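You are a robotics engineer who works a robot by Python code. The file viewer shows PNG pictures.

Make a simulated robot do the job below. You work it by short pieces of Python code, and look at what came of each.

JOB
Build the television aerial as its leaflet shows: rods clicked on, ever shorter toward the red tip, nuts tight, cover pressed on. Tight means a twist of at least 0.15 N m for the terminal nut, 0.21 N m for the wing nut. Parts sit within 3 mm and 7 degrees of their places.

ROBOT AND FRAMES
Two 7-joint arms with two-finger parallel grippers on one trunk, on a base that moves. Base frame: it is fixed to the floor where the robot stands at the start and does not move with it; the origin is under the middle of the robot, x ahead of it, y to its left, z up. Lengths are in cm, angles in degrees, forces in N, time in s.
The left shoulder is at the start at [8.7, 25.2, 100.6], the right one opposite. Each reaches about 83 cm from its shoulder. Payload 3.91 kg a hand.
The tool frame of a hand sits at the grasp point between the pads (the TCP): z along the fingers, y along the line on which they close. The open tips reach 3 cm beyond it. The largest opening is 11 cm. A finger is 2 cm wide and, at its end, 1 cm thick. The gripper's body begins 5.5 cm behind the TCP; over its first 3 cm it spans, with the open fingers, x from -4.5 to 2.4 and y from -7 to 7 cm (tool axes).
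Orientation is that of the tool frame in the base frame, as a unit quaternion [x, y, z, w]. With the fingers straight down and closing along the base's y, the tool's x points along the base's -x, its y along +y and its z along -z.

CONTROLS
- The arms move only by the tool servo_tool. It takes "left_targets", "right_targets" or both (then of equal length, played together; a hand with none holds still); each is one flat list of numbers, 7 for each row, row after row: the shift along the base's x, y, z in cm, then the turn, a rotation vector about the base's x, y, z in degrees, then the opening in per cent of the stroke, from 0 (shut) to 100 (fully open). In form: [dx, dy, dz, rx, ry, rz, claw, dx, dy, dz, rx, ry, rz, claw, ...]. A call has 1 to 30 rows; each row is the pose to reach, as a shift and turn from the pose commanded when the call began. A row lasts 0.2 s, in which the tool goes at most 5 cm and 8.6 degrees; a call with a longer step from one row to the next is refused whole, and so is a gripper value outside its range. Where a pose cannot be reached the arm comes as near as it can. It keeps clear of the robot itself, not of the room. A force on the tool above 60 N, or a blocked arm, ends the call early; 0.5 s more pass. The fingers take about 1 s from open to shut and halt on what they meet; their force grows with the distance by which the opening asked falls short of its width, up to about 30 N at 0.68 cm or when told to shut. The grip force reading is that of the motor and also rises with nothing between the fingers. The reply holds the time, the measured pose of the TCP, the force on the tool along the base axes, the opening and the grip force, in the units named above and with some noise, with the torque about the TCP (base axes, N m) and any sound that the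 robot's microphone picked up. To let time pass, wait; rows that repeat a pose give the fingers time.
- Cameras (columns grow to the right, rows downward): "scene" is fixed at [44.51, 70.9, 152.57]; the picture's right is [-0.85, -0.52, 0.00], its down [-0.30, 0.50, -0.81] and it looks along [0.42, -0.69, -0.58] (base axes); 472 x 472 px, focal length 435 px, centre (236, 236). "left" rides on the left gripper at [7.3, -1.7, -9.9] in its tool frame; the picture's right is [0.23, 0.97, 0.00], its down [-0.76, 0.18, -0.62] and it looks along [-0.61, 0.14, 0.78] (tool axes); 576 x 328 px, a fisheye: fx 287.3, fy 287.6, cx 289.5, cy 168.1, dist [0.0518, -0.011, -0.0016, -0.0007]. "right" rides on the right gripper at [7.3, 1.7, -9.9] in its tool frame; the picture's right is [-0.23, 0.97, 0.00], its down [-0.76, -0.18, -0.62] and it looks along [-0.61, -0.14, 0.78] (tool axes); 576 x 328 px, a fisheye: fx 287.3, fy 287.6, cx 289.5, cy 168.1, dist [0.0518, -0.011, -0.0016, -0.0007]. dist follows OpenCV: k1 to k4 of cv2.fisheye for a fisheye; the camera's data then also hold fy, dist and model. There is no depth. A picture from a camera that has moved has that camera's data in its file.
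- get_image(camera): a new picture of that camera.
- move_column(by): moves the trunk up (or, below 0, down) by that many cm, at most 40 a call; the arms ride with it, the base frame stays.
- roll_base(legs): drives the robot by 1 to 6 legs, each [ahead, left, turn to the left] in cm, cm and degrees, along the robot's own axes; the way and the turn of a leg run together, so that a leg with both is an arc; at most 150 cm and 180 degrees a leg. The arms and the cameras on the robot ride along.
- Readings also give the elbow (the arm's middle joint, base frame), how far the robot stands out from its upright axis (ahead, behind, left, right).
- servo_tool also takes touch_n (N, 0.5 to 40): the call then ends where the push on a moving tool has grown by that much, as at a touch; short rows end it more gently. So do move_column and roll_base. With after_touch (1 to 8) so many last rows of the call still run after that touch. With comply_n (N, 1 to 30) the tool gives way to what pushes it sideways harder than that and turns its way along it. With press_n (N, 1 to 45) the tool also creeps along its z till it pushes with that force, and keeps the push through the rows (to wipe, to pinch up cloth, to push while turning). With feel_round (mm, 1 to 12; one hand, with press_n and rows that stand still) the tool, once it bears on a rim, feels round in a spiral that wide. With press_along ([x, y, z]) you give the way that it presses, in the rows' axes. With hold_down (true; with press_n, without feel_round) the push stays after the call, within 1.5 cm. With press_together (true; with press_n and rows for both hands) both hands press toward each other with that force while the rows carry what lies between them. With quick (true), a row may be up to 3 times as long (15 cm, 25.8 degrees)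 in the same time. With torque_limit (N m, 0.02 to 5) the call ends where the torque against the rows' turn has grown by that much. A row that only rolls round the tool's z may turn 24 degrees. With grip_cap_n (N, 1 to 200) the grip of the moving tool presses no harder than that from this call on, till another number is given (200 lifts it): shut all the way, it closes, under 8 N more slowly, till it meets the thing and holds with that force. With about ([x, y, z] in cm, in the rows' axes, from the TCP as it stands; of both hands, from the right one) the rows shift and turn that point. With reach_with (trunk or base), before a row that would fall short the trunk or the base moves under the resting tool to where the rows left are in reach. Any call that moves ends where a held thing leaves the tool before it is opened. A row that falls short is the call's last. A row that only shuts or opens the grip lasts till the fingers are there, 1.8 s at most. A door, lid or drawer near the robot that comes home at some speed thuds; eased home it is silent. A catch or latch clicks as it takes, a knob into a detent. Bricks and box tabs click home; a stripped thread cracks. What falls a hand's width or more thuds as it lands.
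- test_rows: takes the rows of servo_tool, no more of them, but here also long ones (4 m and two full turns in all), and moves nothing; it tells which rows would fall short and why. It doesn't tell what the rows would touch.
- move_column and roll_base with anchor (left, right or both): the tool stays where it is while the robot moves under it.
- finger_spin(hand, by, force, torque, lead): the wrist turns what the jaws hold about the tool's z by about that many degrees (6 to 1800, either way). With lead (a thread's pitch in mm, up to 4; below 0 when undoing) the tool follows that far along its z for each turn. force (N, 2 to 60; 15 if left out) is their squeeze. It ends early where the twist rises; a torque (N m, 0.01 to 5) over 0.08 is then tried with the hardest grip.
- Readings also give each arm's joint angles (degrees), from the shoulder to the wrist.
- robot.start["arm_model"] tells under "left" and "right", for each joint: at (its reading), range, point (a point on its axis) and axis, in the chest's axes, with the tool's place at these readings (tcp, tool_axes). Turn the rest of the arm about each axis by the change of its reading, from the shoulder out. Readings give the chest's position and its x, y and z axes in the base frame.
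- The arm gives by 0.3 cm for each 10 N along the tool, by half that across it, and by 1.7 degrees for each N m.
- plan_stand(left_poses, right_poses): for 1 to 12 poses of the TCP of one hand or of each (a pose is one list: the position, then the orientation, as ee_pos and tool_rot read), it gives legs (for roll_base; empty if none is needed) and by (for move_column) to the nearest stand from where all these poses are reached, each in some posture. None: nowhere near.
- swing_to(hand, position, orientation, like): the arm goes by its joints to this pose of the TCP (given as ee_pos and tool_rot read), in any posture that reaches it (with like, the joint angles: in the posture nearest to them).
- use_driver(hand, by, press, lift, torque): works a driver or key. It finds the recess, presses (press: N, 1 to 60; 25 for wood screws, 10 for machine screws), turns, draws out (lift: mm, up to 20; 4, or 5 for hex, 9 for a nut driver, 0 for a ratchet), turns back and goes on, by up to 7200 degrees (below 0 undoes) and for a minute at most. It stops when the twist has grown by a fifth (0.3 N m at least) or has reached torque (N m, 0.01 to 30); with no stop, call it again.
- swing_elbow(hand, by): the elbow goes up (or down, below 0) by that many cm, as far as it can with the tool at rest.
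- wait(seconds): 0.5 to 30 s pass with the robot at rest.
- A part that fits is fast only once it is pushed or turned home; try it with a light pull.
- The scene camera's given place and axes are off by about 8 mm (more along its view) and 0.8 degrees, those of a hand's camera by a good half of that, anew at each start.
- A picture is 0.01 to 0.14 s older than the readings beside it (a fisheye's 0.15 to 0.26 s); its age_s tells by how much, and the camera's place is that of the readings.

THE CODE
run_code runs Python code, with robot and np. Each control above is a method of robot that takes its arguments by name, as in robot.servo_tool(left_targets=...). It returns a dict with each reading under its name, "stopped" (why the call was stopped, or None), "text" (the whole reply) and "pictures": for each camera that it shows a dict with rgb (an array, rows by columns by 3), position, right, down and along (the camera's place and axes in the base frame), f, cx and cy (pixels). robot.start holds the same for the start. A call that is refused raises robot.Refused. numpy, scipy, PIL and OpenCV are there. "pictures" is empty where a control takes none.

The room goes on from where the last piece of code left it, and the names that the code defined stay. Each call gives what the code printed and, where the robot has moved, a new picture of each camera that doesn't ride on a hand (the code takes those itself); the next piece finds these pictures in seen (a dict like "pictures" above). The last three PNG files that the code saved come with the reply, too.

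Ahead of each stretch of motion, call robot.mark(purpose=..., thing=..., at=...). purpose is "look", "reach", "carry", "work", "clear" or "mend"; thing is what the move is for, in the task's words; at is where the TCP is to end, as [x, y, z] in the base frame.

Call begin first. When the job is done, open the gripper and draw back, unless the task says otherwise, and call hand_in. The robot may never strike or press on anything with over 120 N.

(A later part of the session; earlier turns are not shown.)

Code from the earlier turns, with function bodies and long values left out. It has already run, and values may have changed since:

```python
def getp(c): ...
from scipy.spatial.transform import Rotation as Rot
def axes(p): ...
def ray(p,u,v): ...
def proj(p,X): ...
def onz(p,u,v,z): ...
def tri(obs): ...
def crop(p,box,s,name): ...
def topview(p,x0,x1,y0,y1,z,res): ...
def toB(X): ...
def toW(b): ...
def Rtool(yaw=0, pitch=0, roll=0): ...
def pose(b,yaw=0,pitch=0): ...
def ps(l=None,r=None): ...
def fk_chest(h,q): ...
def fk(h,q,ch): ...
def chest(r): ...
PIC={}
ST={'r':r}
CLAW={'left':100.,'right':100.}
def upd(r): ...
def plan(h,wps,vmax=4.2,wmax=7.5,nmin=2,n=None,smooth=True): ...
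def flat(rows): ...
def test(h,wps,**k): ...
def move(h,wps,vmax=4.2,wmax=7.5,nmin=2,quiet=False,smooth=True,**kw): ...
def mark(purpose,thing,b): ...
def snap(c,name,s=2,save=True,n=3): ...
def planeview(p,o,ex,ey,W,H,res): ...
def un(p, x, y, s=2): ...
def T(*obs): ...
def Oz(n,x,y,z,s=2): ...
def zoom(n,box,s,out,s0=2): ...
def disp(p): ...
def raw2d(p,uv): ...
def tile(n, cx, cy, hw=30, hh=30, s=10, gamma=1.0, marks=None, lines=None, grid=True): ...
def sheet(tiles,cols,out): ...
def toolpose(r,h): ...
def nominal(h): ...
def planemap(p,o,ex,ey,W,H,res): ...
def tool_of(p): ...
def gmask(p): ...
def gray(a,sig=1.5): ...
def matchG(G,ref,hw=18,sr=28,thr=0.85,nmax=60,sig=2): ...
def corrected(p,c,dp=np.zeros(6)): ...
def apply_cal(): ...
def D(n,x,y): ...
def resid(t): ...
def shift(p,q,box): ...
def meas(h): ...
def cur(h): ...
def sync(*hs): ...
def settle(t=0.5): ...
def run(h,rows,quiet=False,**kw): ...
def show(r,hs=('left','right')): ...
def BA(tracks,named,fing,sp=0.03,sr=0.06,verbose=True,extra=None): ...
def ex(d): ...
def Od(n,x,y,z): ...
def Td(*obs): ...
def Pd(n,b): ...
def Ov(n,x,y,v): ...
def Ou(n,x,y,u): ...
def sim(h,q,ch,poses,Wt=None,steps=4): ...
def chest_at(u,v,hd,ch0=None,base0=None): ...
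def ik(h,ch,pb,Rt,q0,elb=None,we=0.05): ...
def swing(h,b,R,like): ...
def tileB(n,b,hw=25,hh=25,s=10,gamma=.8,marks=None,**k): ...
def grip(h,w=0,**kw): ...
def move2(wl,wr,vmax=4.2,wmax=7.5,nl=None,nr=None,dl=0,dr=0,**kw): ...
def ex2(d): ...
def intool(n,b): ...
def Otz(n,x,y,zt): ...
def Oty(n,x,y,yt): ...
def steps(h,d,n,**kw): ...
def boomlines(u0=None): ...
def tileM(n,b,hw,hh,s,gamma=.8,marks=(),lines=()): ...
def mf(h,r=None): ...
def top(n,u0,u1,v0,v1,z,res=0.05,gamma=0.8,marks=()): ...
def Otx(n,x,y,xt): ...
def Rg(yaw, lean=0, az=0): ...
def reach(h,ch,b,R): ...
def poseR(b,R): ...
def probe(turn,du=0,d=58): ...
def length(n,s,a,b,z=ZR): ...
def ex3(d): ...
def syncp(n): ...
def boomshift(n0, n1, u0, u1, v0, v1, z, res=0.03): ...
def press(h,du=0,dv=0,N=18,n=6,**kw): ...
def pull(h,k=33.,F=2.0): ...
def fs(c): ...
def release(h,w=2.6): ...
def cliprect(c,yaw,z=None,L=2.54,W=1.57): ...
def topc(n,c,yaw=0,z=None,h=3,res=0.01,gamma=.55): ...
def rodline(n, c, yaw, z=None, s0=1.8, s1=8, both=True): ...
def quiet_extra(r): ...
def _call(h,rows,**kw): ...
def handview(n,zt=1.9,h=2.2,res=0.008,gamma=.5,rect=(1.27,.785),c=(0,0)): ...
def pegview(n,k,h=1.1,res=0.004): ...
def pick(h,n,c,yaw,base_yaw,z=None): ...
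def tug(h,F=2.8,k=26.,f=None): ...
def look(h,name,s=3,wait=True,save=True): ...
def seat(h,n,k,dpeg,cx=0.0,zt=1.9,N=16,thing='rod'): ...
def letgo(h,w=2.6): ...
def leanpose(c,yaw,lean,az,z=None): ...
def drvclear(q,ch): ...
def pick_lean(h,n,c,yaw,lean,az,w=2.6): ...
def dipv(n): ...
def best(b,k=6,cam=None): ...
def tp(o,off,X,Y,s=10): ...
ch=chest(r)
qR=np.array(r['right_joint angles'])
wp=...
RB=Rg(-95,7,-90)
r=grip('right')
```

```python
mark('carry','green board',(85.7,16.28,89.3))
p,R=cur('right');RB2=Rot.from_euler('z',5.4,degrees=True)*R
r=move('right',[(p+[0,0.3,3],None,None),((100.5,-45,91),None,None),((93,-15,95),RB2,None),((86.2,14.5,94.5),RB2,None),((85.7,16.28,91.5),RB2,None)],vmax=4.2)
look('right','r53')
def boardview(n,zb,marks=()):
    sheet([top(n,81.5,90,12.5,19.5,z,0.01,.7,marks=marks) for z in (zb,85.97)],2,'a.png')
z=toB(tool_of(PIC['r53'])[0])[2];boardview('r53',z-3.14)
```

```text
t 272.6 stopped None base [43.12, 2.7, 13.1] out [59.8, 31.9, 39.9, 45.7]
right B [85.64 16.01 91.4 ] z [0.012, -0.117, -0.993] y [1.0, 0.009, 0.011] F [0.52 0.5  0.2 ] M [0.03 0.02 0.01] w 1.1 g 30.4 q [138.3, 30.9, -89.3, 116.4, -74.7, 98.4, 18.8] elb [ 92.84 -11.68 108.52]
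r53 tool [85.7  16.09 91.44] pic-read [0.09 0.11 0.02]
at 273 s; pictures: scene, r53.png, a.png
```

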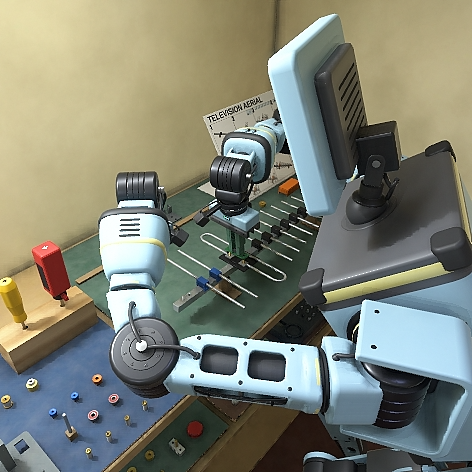

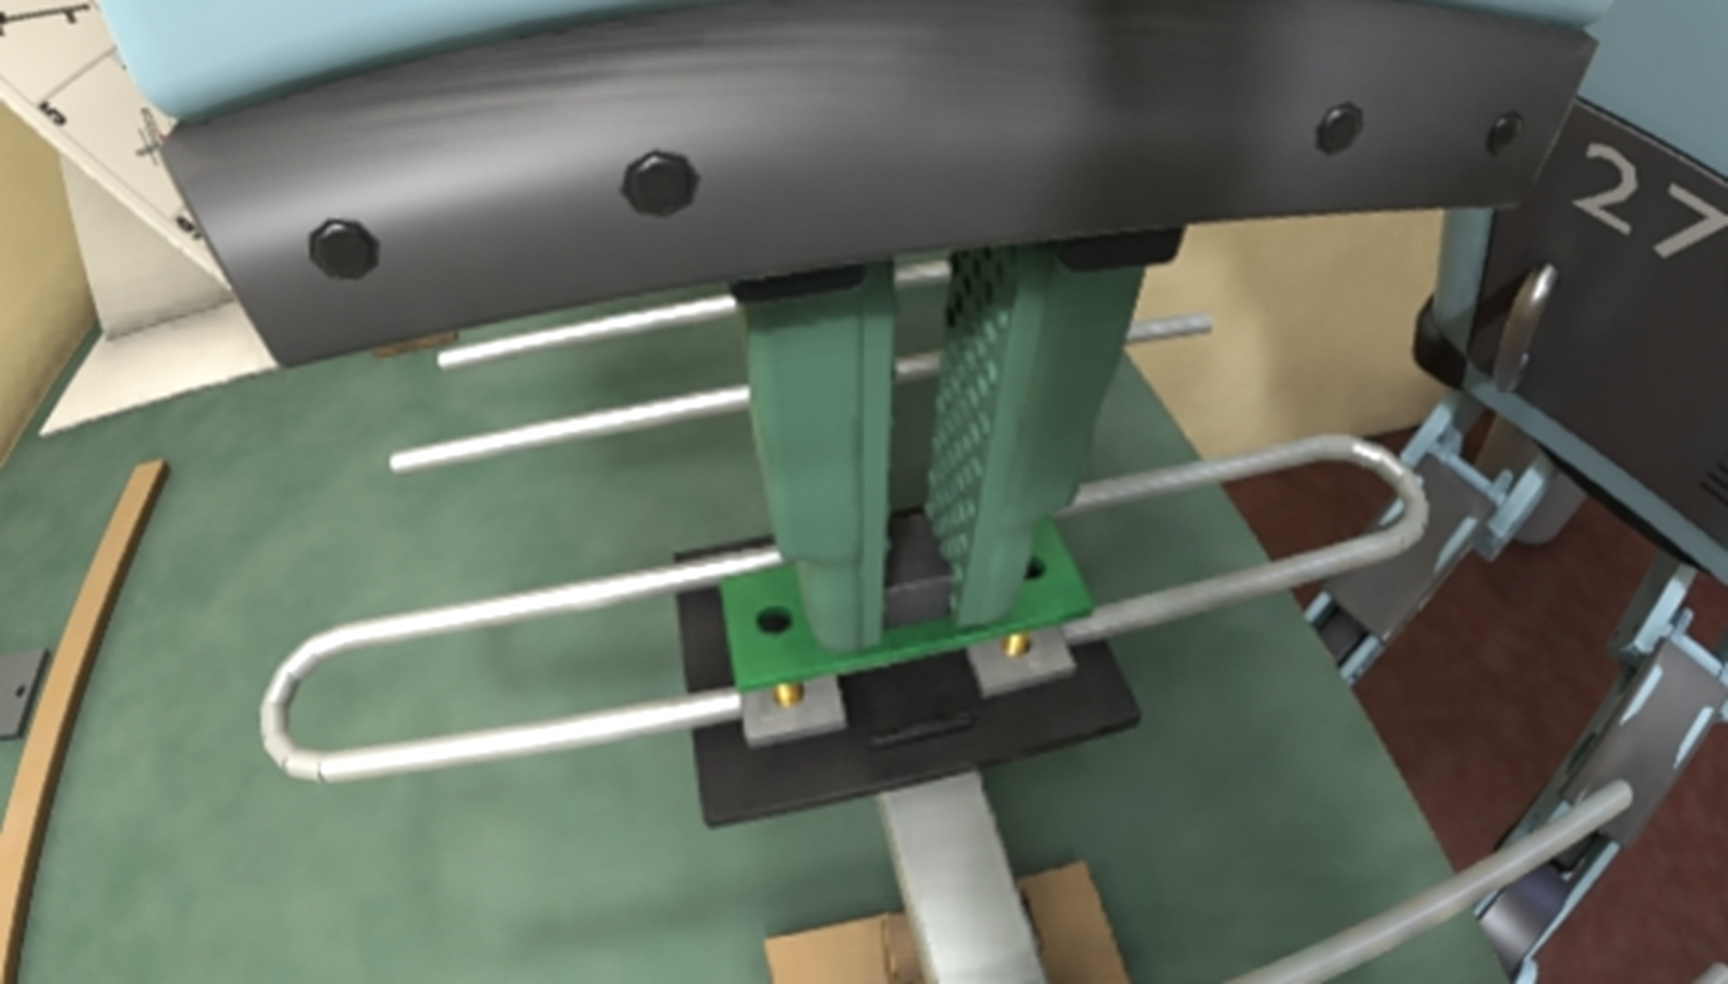

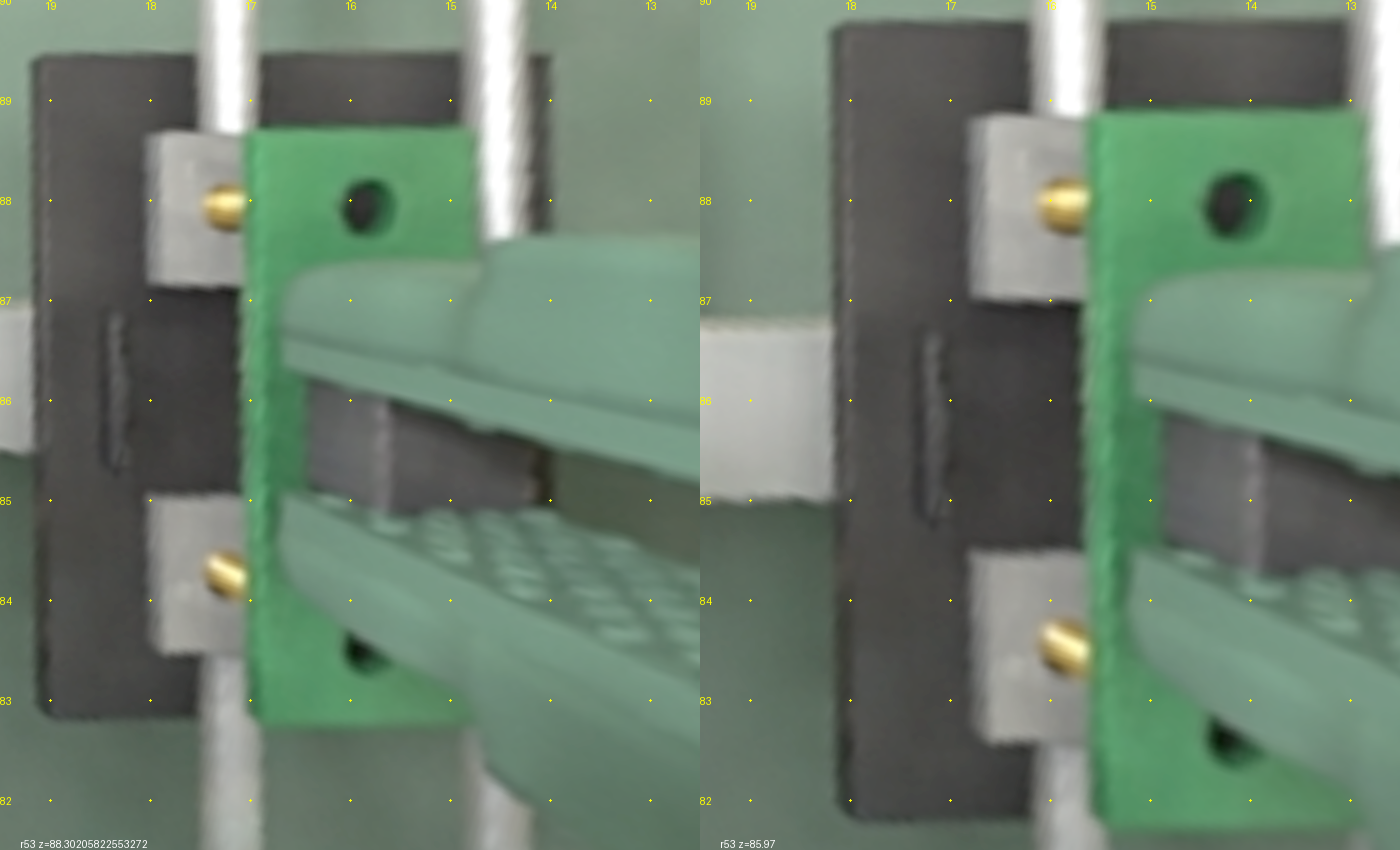

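```python
d=lambda b:list(toW(b))+[0,0,0,CLAW['right']]
rows=[d([0,0.07,-0.3])]+[d([0,0.08,-z]) for z in np.r_[0.55:2.5:0.2]]
r=run('right',rows,touch_n=3)
look('right','r54');print(mf('right'))
z=toB(tool_of(PIC['r54'])[0])[2];boardview('r54',z-3.14)
```

```text
>> ["stopped in row 5 (right hand): the force on the tool changed by as much as was asked; the commanded pose now lies on the row's line, as far along as the tool got"]
t 274.7 stopped stopped in row 5 (right hand): the force on the tool changed by as much as was asked; the commanded pose now lies on the row's line, as far along as the tool got base [43.12, 2.7, 13.1] out [59.8, 31.9, 39.9, 45.5]
right B [85.66 16.23 90.71] z [0.014, -0.121, -0.993] y [1.0, 0.009, 0.013] F [ 0.16  0.23 -0.6 ] M [-0.02  0.03  0.01] w 1.1 g 30.0 q [137.5, 30.6, -89.8, 116.4, -75.8, 97.9, 19.0] elb [ 92.82 -11.48 108.05]
r54 tool [85.69 16.29 90.7 ] pic-read [ 0.06  0.12 -0.02]
[-0.11 -0.62 -0.2 ]
at 275 s; pictures: scene, r54.png, a.png
```

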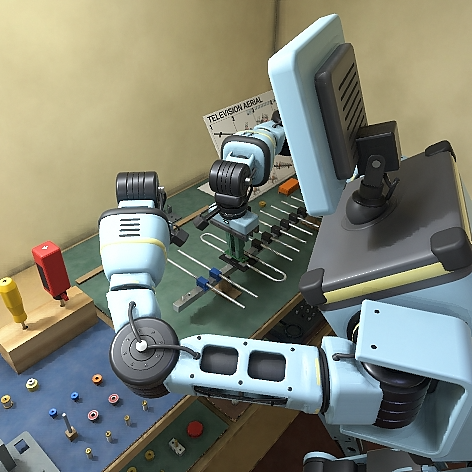

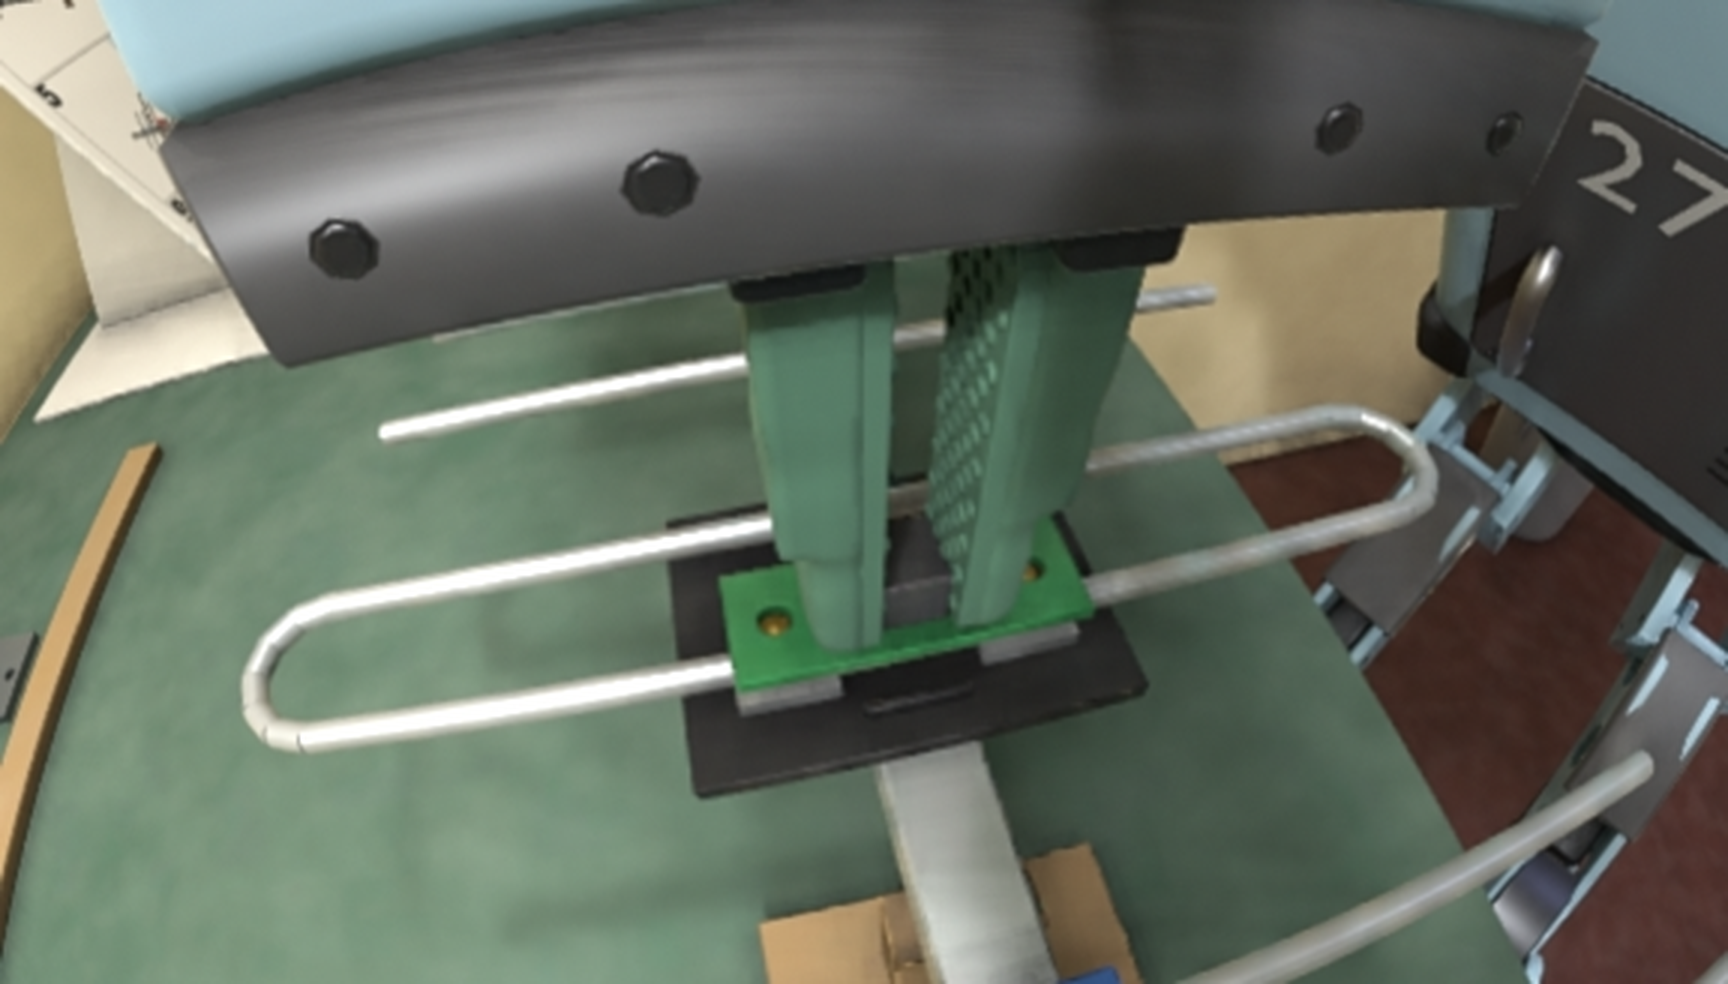

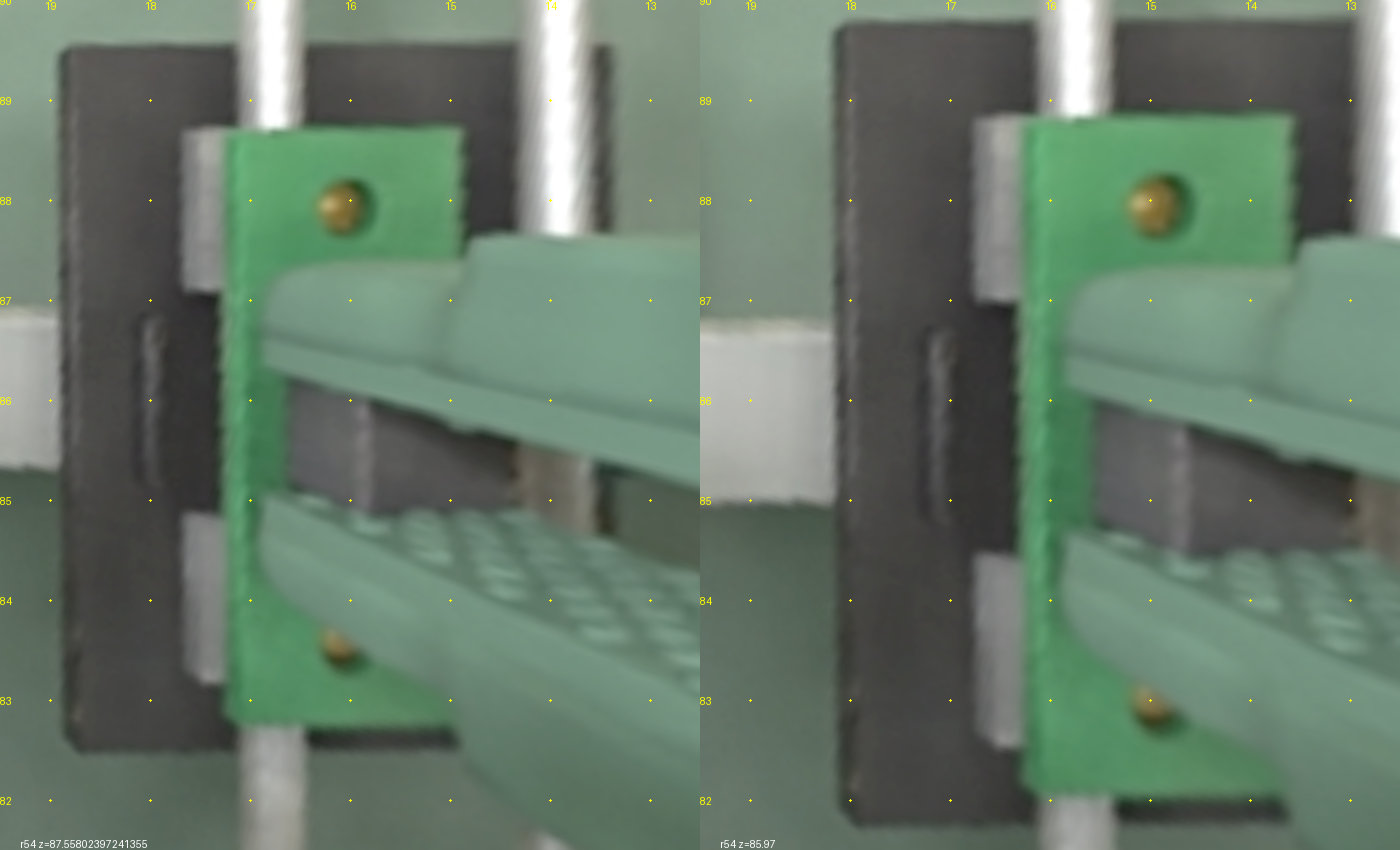

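```python
rows=[d([0,-0.17,0.0]),d([0,-0.17,-0.05])]+[d([0,-0.17,-z]) for z in np.r_[0.2:1.75:0.19]]
r=run('right',rows,touch_n=3.5)
look('right','r55');print(mf('right'))
z=toB(tool_of(PIC['r55'])[0])[2];boardview('r55',z-3.14)
```

```text
>> ["stopped in row 10 (right hand): the force on the tool changed by as much as was asked; the commanded pose now lies on the row's line, as far along as the tool got"]
t 277.7 stopped stopped in row 10 (right hand): the force on the tool changed by as much as was asked; the commanded pose now lies on the row's line, as far along as the tool got base [43.12, 2.7, 13.1] out [59.8, 31.9, 40.0, 45.6]
right B [85.65 16.06 89.52] z [0.012, -0.119, -0.993] y [1.0, 0.009, 0.011] F [-0.46 -0.28  0.3 ] M [-0.02  0.03  0.  ] w 1.1 g 29.8 q [136.3, 30.9, -90.4, 117.0, -77.2, 97.1, 19.2] elb [ 92.89 -11.42 107.79]
r55 tool [85.69 16.13 89.55] pic-read [0.07 0.14 0.05]
[-0.06 -0.1  -0.16]
at 278 s; pictures: scene, r55.png, a.png
```

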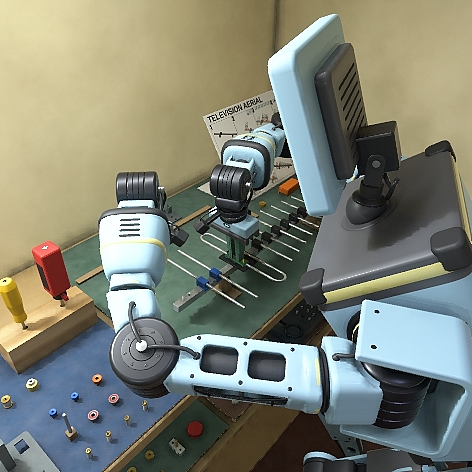

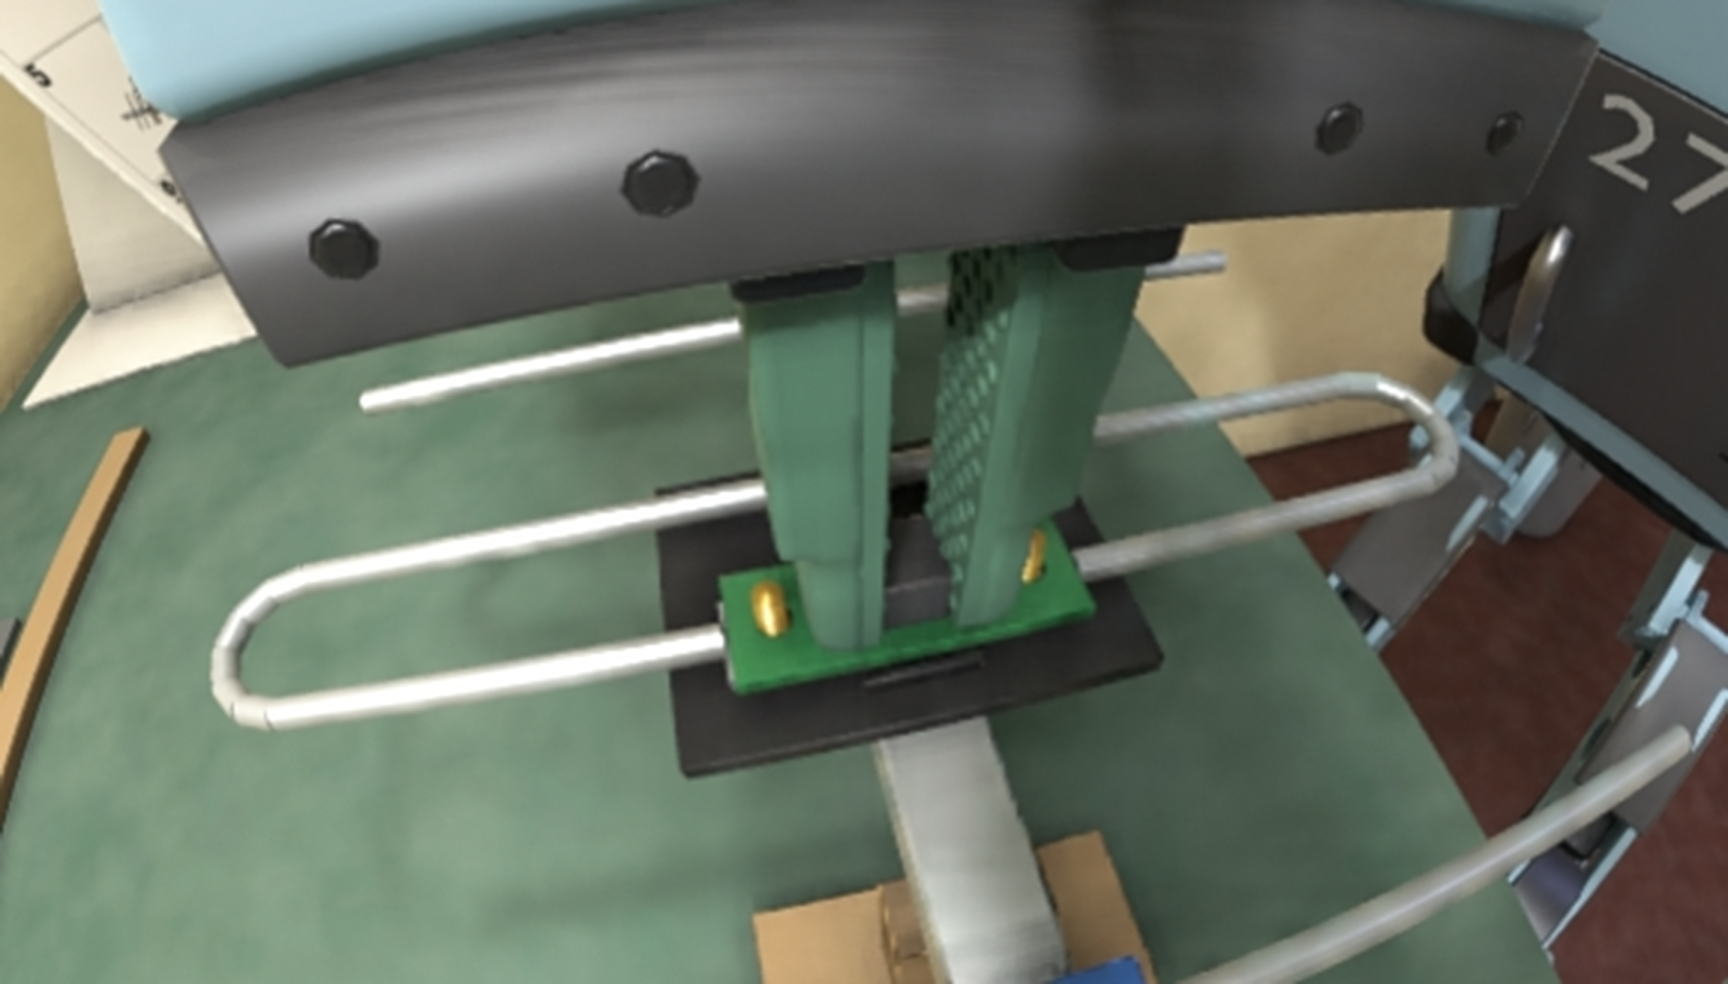

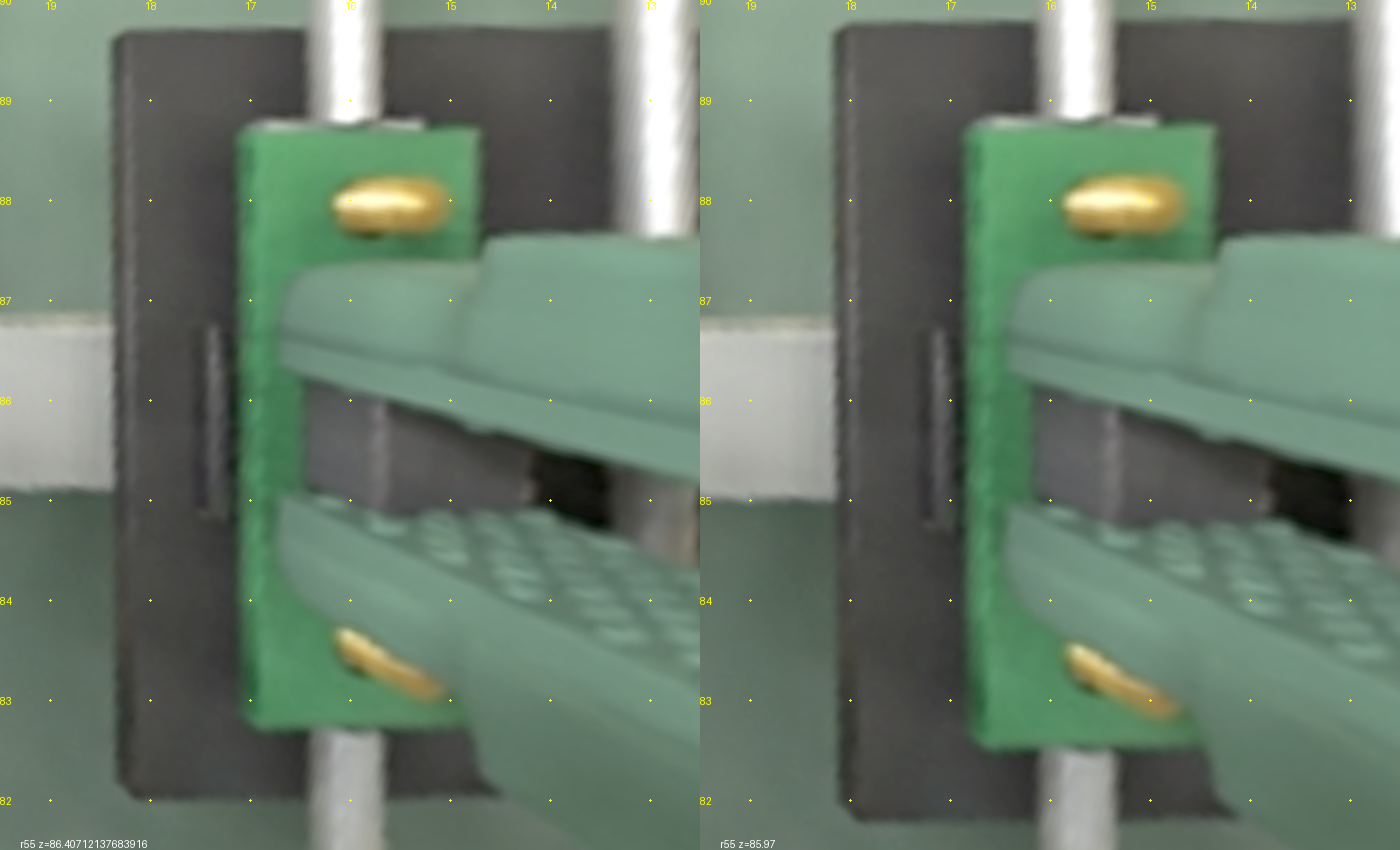

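```python
mark('clear','green board',(85.65,16.06,93))
p=letgo('right',1.55)
r=move('right',[(p+[0,0.1,3.0],None,None)],vmax=2.0)
look('right','r56')
sheet([top('r56',81.5,90,12.5,19.5,z,0.01,.7) for z in (86.2,87.15)],2,'a.png')
r=ST['r'];ch=chest(r);qR=np.array(r['right_joint angles']);qL=np.array(r['left_joint angles'])
wp=[((88,10,95),Rg(-80)),((98,-9,94),Rg(-30)),((103.2,-16.5,89),Rg(0)),((103.45,-16.9,84.5),Rg(0))]
for (q_,el,e,w),p in zip(sim('right',qR,ch,wp),wp): print(p[0],np.round(q_),el,e,w)
wp=[((87,30,94),Rg(0)),((83.6,17,93.5),Rg(0)),((83.5,15.85,91),Rg(0)),((83.5,15.85,89.2),Rg(0))]
for (q_,el,e,w),p in zip(sim('left',qL,ch,wp),wp): print(p[0],np.round(q_),el,e,w)
```

```text
t 279.9 stopped None base [43.12, 2.7, 13.1] out [59.8, 31.9, 40.0, 45.5]
right B [85.63 16.41 92.4 ] z [0.014, -0.121, -0.993] y [1.0, 0.009, 0.013] F [0.39 0.07 0.2 ] M [-0.01 -0.02 -0.01] w 1.58 g 0.0 q [138.8, 30.4, -87.9, 115.5, -73.7, 99.7, 18.8] elb [ 92.6  -11.11 109.13]
r56 tool [85.54 16.18 92.51] pic-read [-0.13 -0.1   0.26]
(88, 10, 95) [139.  46. -83. 122. -72.  99.   1.] [ 91.14 -20.13 108.06] 0.0 [-20.1 -13.6]
(98, -9, 94) [134.  75. -79. 115. -80. 106. -85.] [ 82.74 -34.22 103.83] 0.0 [-34.2 -21.3]
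(103.2, -16.5, 89) [ 128.   81.  -82.  104.  -87.  100. -133.] [ 80.27 -36.39 102.39] 0.0 [-36.4 -34.6]
(103.45, -16.9, 84.5) [ 124.   82.  -86.  104.  -89.   93. -134.] [ 79.86 -36.71 101.64] 0.0 [-36.7 -36.5]
(87, 30, 94) [ 123.   10.  -68.   92.  -91.  112. -122.] [ 69.34  52.57 101.55] 0.0 [52.6 55.5]
(83.6, 17, 93.5) [ 124.   -6.  -70.   92.  -91.  110. -106.] [ 72.65  43.84 101.9 ] 0.0 [43.8 51.7]
(83.5, 15.85, 91) [ 122.   -7.  -72.   92.  -93.  108. -106.] [ 72.77  43.21 100.56] 0.0 [43.2 43.5]
(83.5, 15.85, 89.2) [ 120.   -6.  -74.   93.  -94.  107. -106.] [72.68 43.42 99.53] 0.0 [43.3 43.4]
at 280 s; pictures: scene, r56.png, a.png
```

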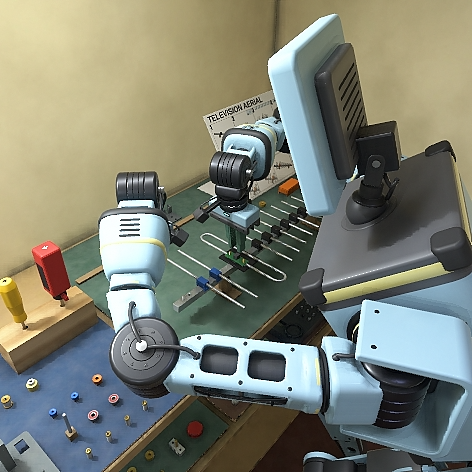

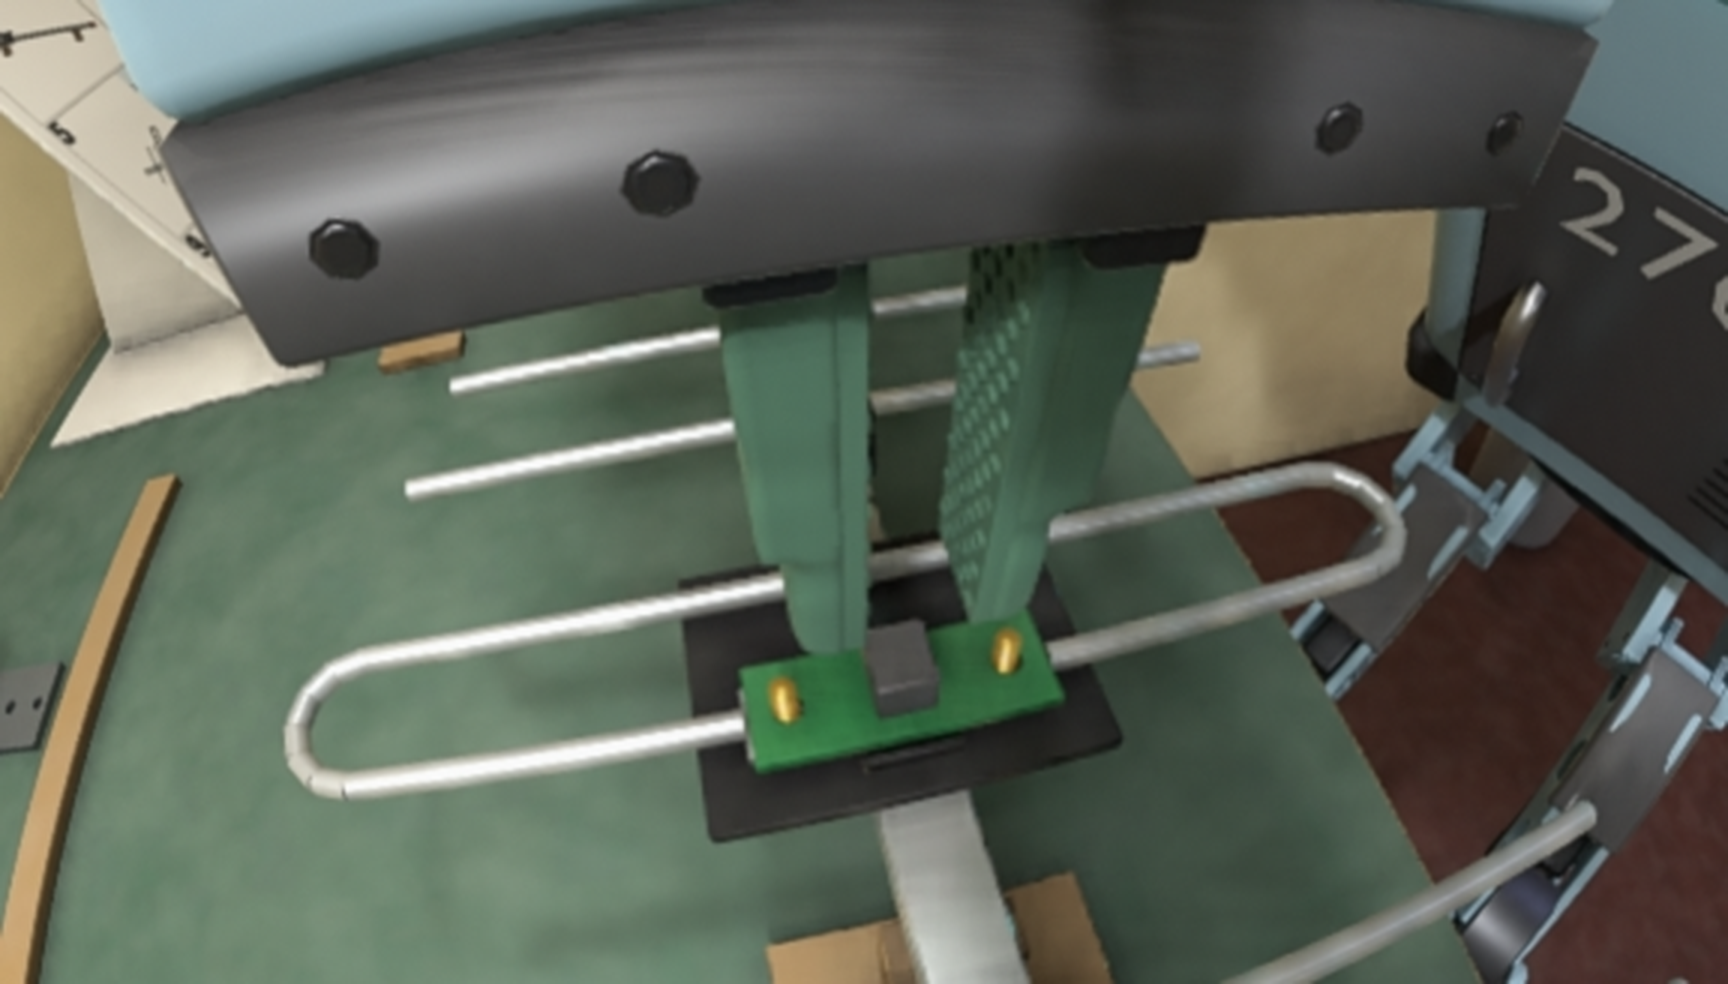

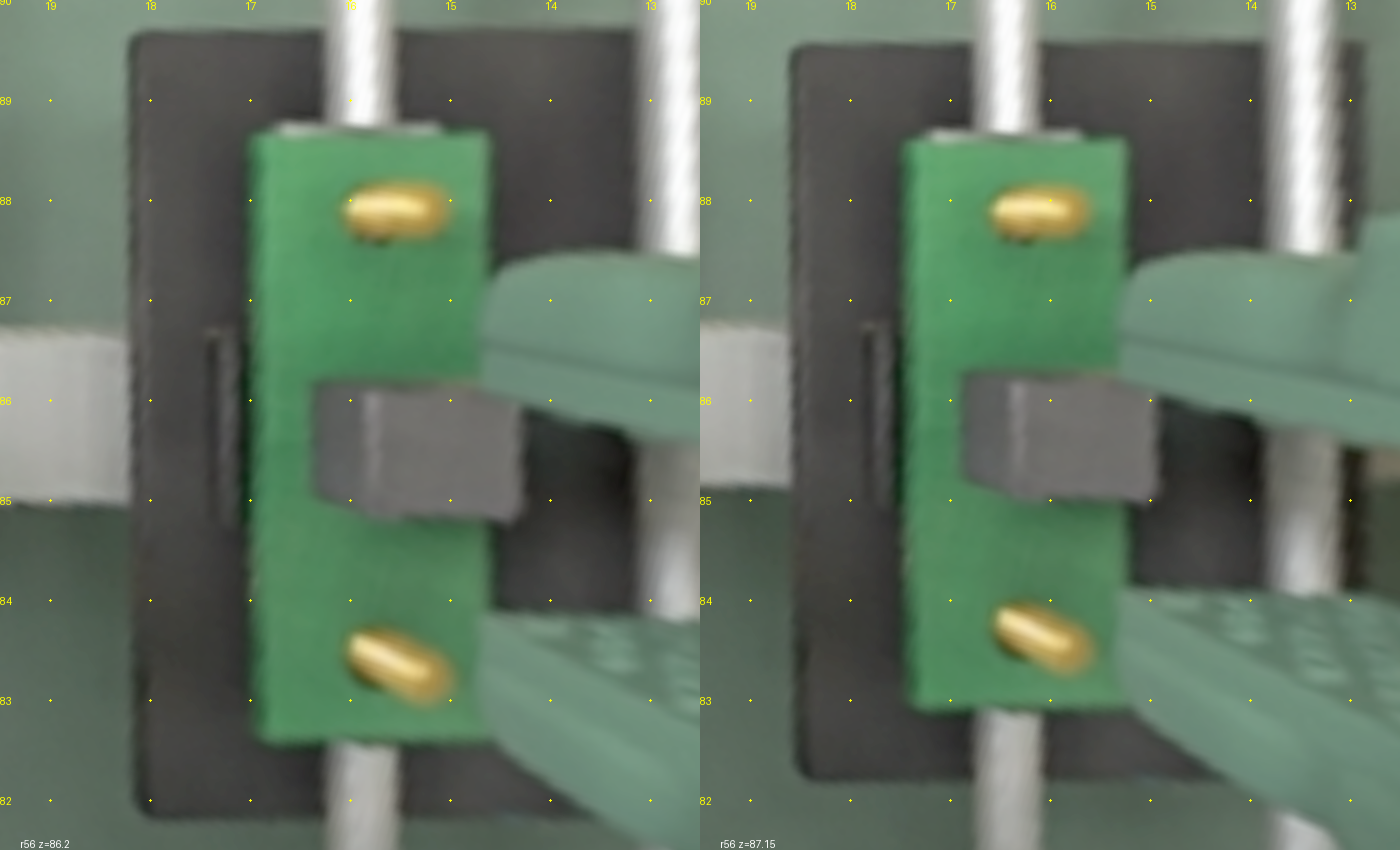

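```python
mark('carry','terminal nut',(83.5,15.85,89.3))
r=move2([((87,30,94),Rg(8),None),((83.8,17.5,93.5),Rg(26),None),((83.5,15.85,92.5),Rg(26),None)],
        [((88,10,95),Rg(-80),None),((98,-9,94),Rg(-30),3.4),((103.2,-16.5,89),Rg(0),3.4),((103.45,-16.9,84.5),Rg(0),3.4)],dl=5)
look('left','l57');look('right','r57',wait=False)
z=toB(tool_of(PIC['r57'])[0])[2]
sheet([top('l57',80.5,87.5,12.5,19.5,86.2,0.009,.7,marks=[(83.5,15.85)]),handview('r57',zt=z-79.7,h=2.5,res=0.0065,rect=(1.1,1.1),gamma=.8)],2,'a.png')
```

```text
>> ["left joints allow a turn about the tool's z of: [90.0, -270.0]", "right joints allow a turn about the tool's z of: [300.0, -30.0]"]
t 284.4 stopped None base [43.12, 2.7, 13.1] out [50.5, 31.9, 31.1, 64.1]
left B [83.24 15.79 92.54] z [-0.001, 0.004, -1.0] y [-0.436, 0.9, 0.004] F [ 0.1   0.02 -0.5 ] M [-0.03  0.01  0.  ] w 2.08 g 29.9 q [134.7, -4.3, -82.6, 91.8, -80.0, 96.4, -80.2] elb [ 72.08  44.43 107.93]
right B [103.51 -16.71  84.5 ] z [-0.004, -0.004, -1.0] y [-0.002, 1.0, -0.004] F [-0.13  0.18 -0.1 ] M [ 0.04 -0.04 -0.01] w 3.39 g 0.0 q [119.7, 81.6, -81.1, 104.4, -89.8, 94.2, -134.0] elb [ 79.94 -36.53 101.35]
l57 tool [83.28 15.81 92.53] pic-read [ 0.08  0.05 -0.03]
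r57 tool [103.46 -16.71  84.52] pic-read [-0.07 -0.    0.05]
at 285 s; pictures: scene, l57.png, r57.png, a.png
```

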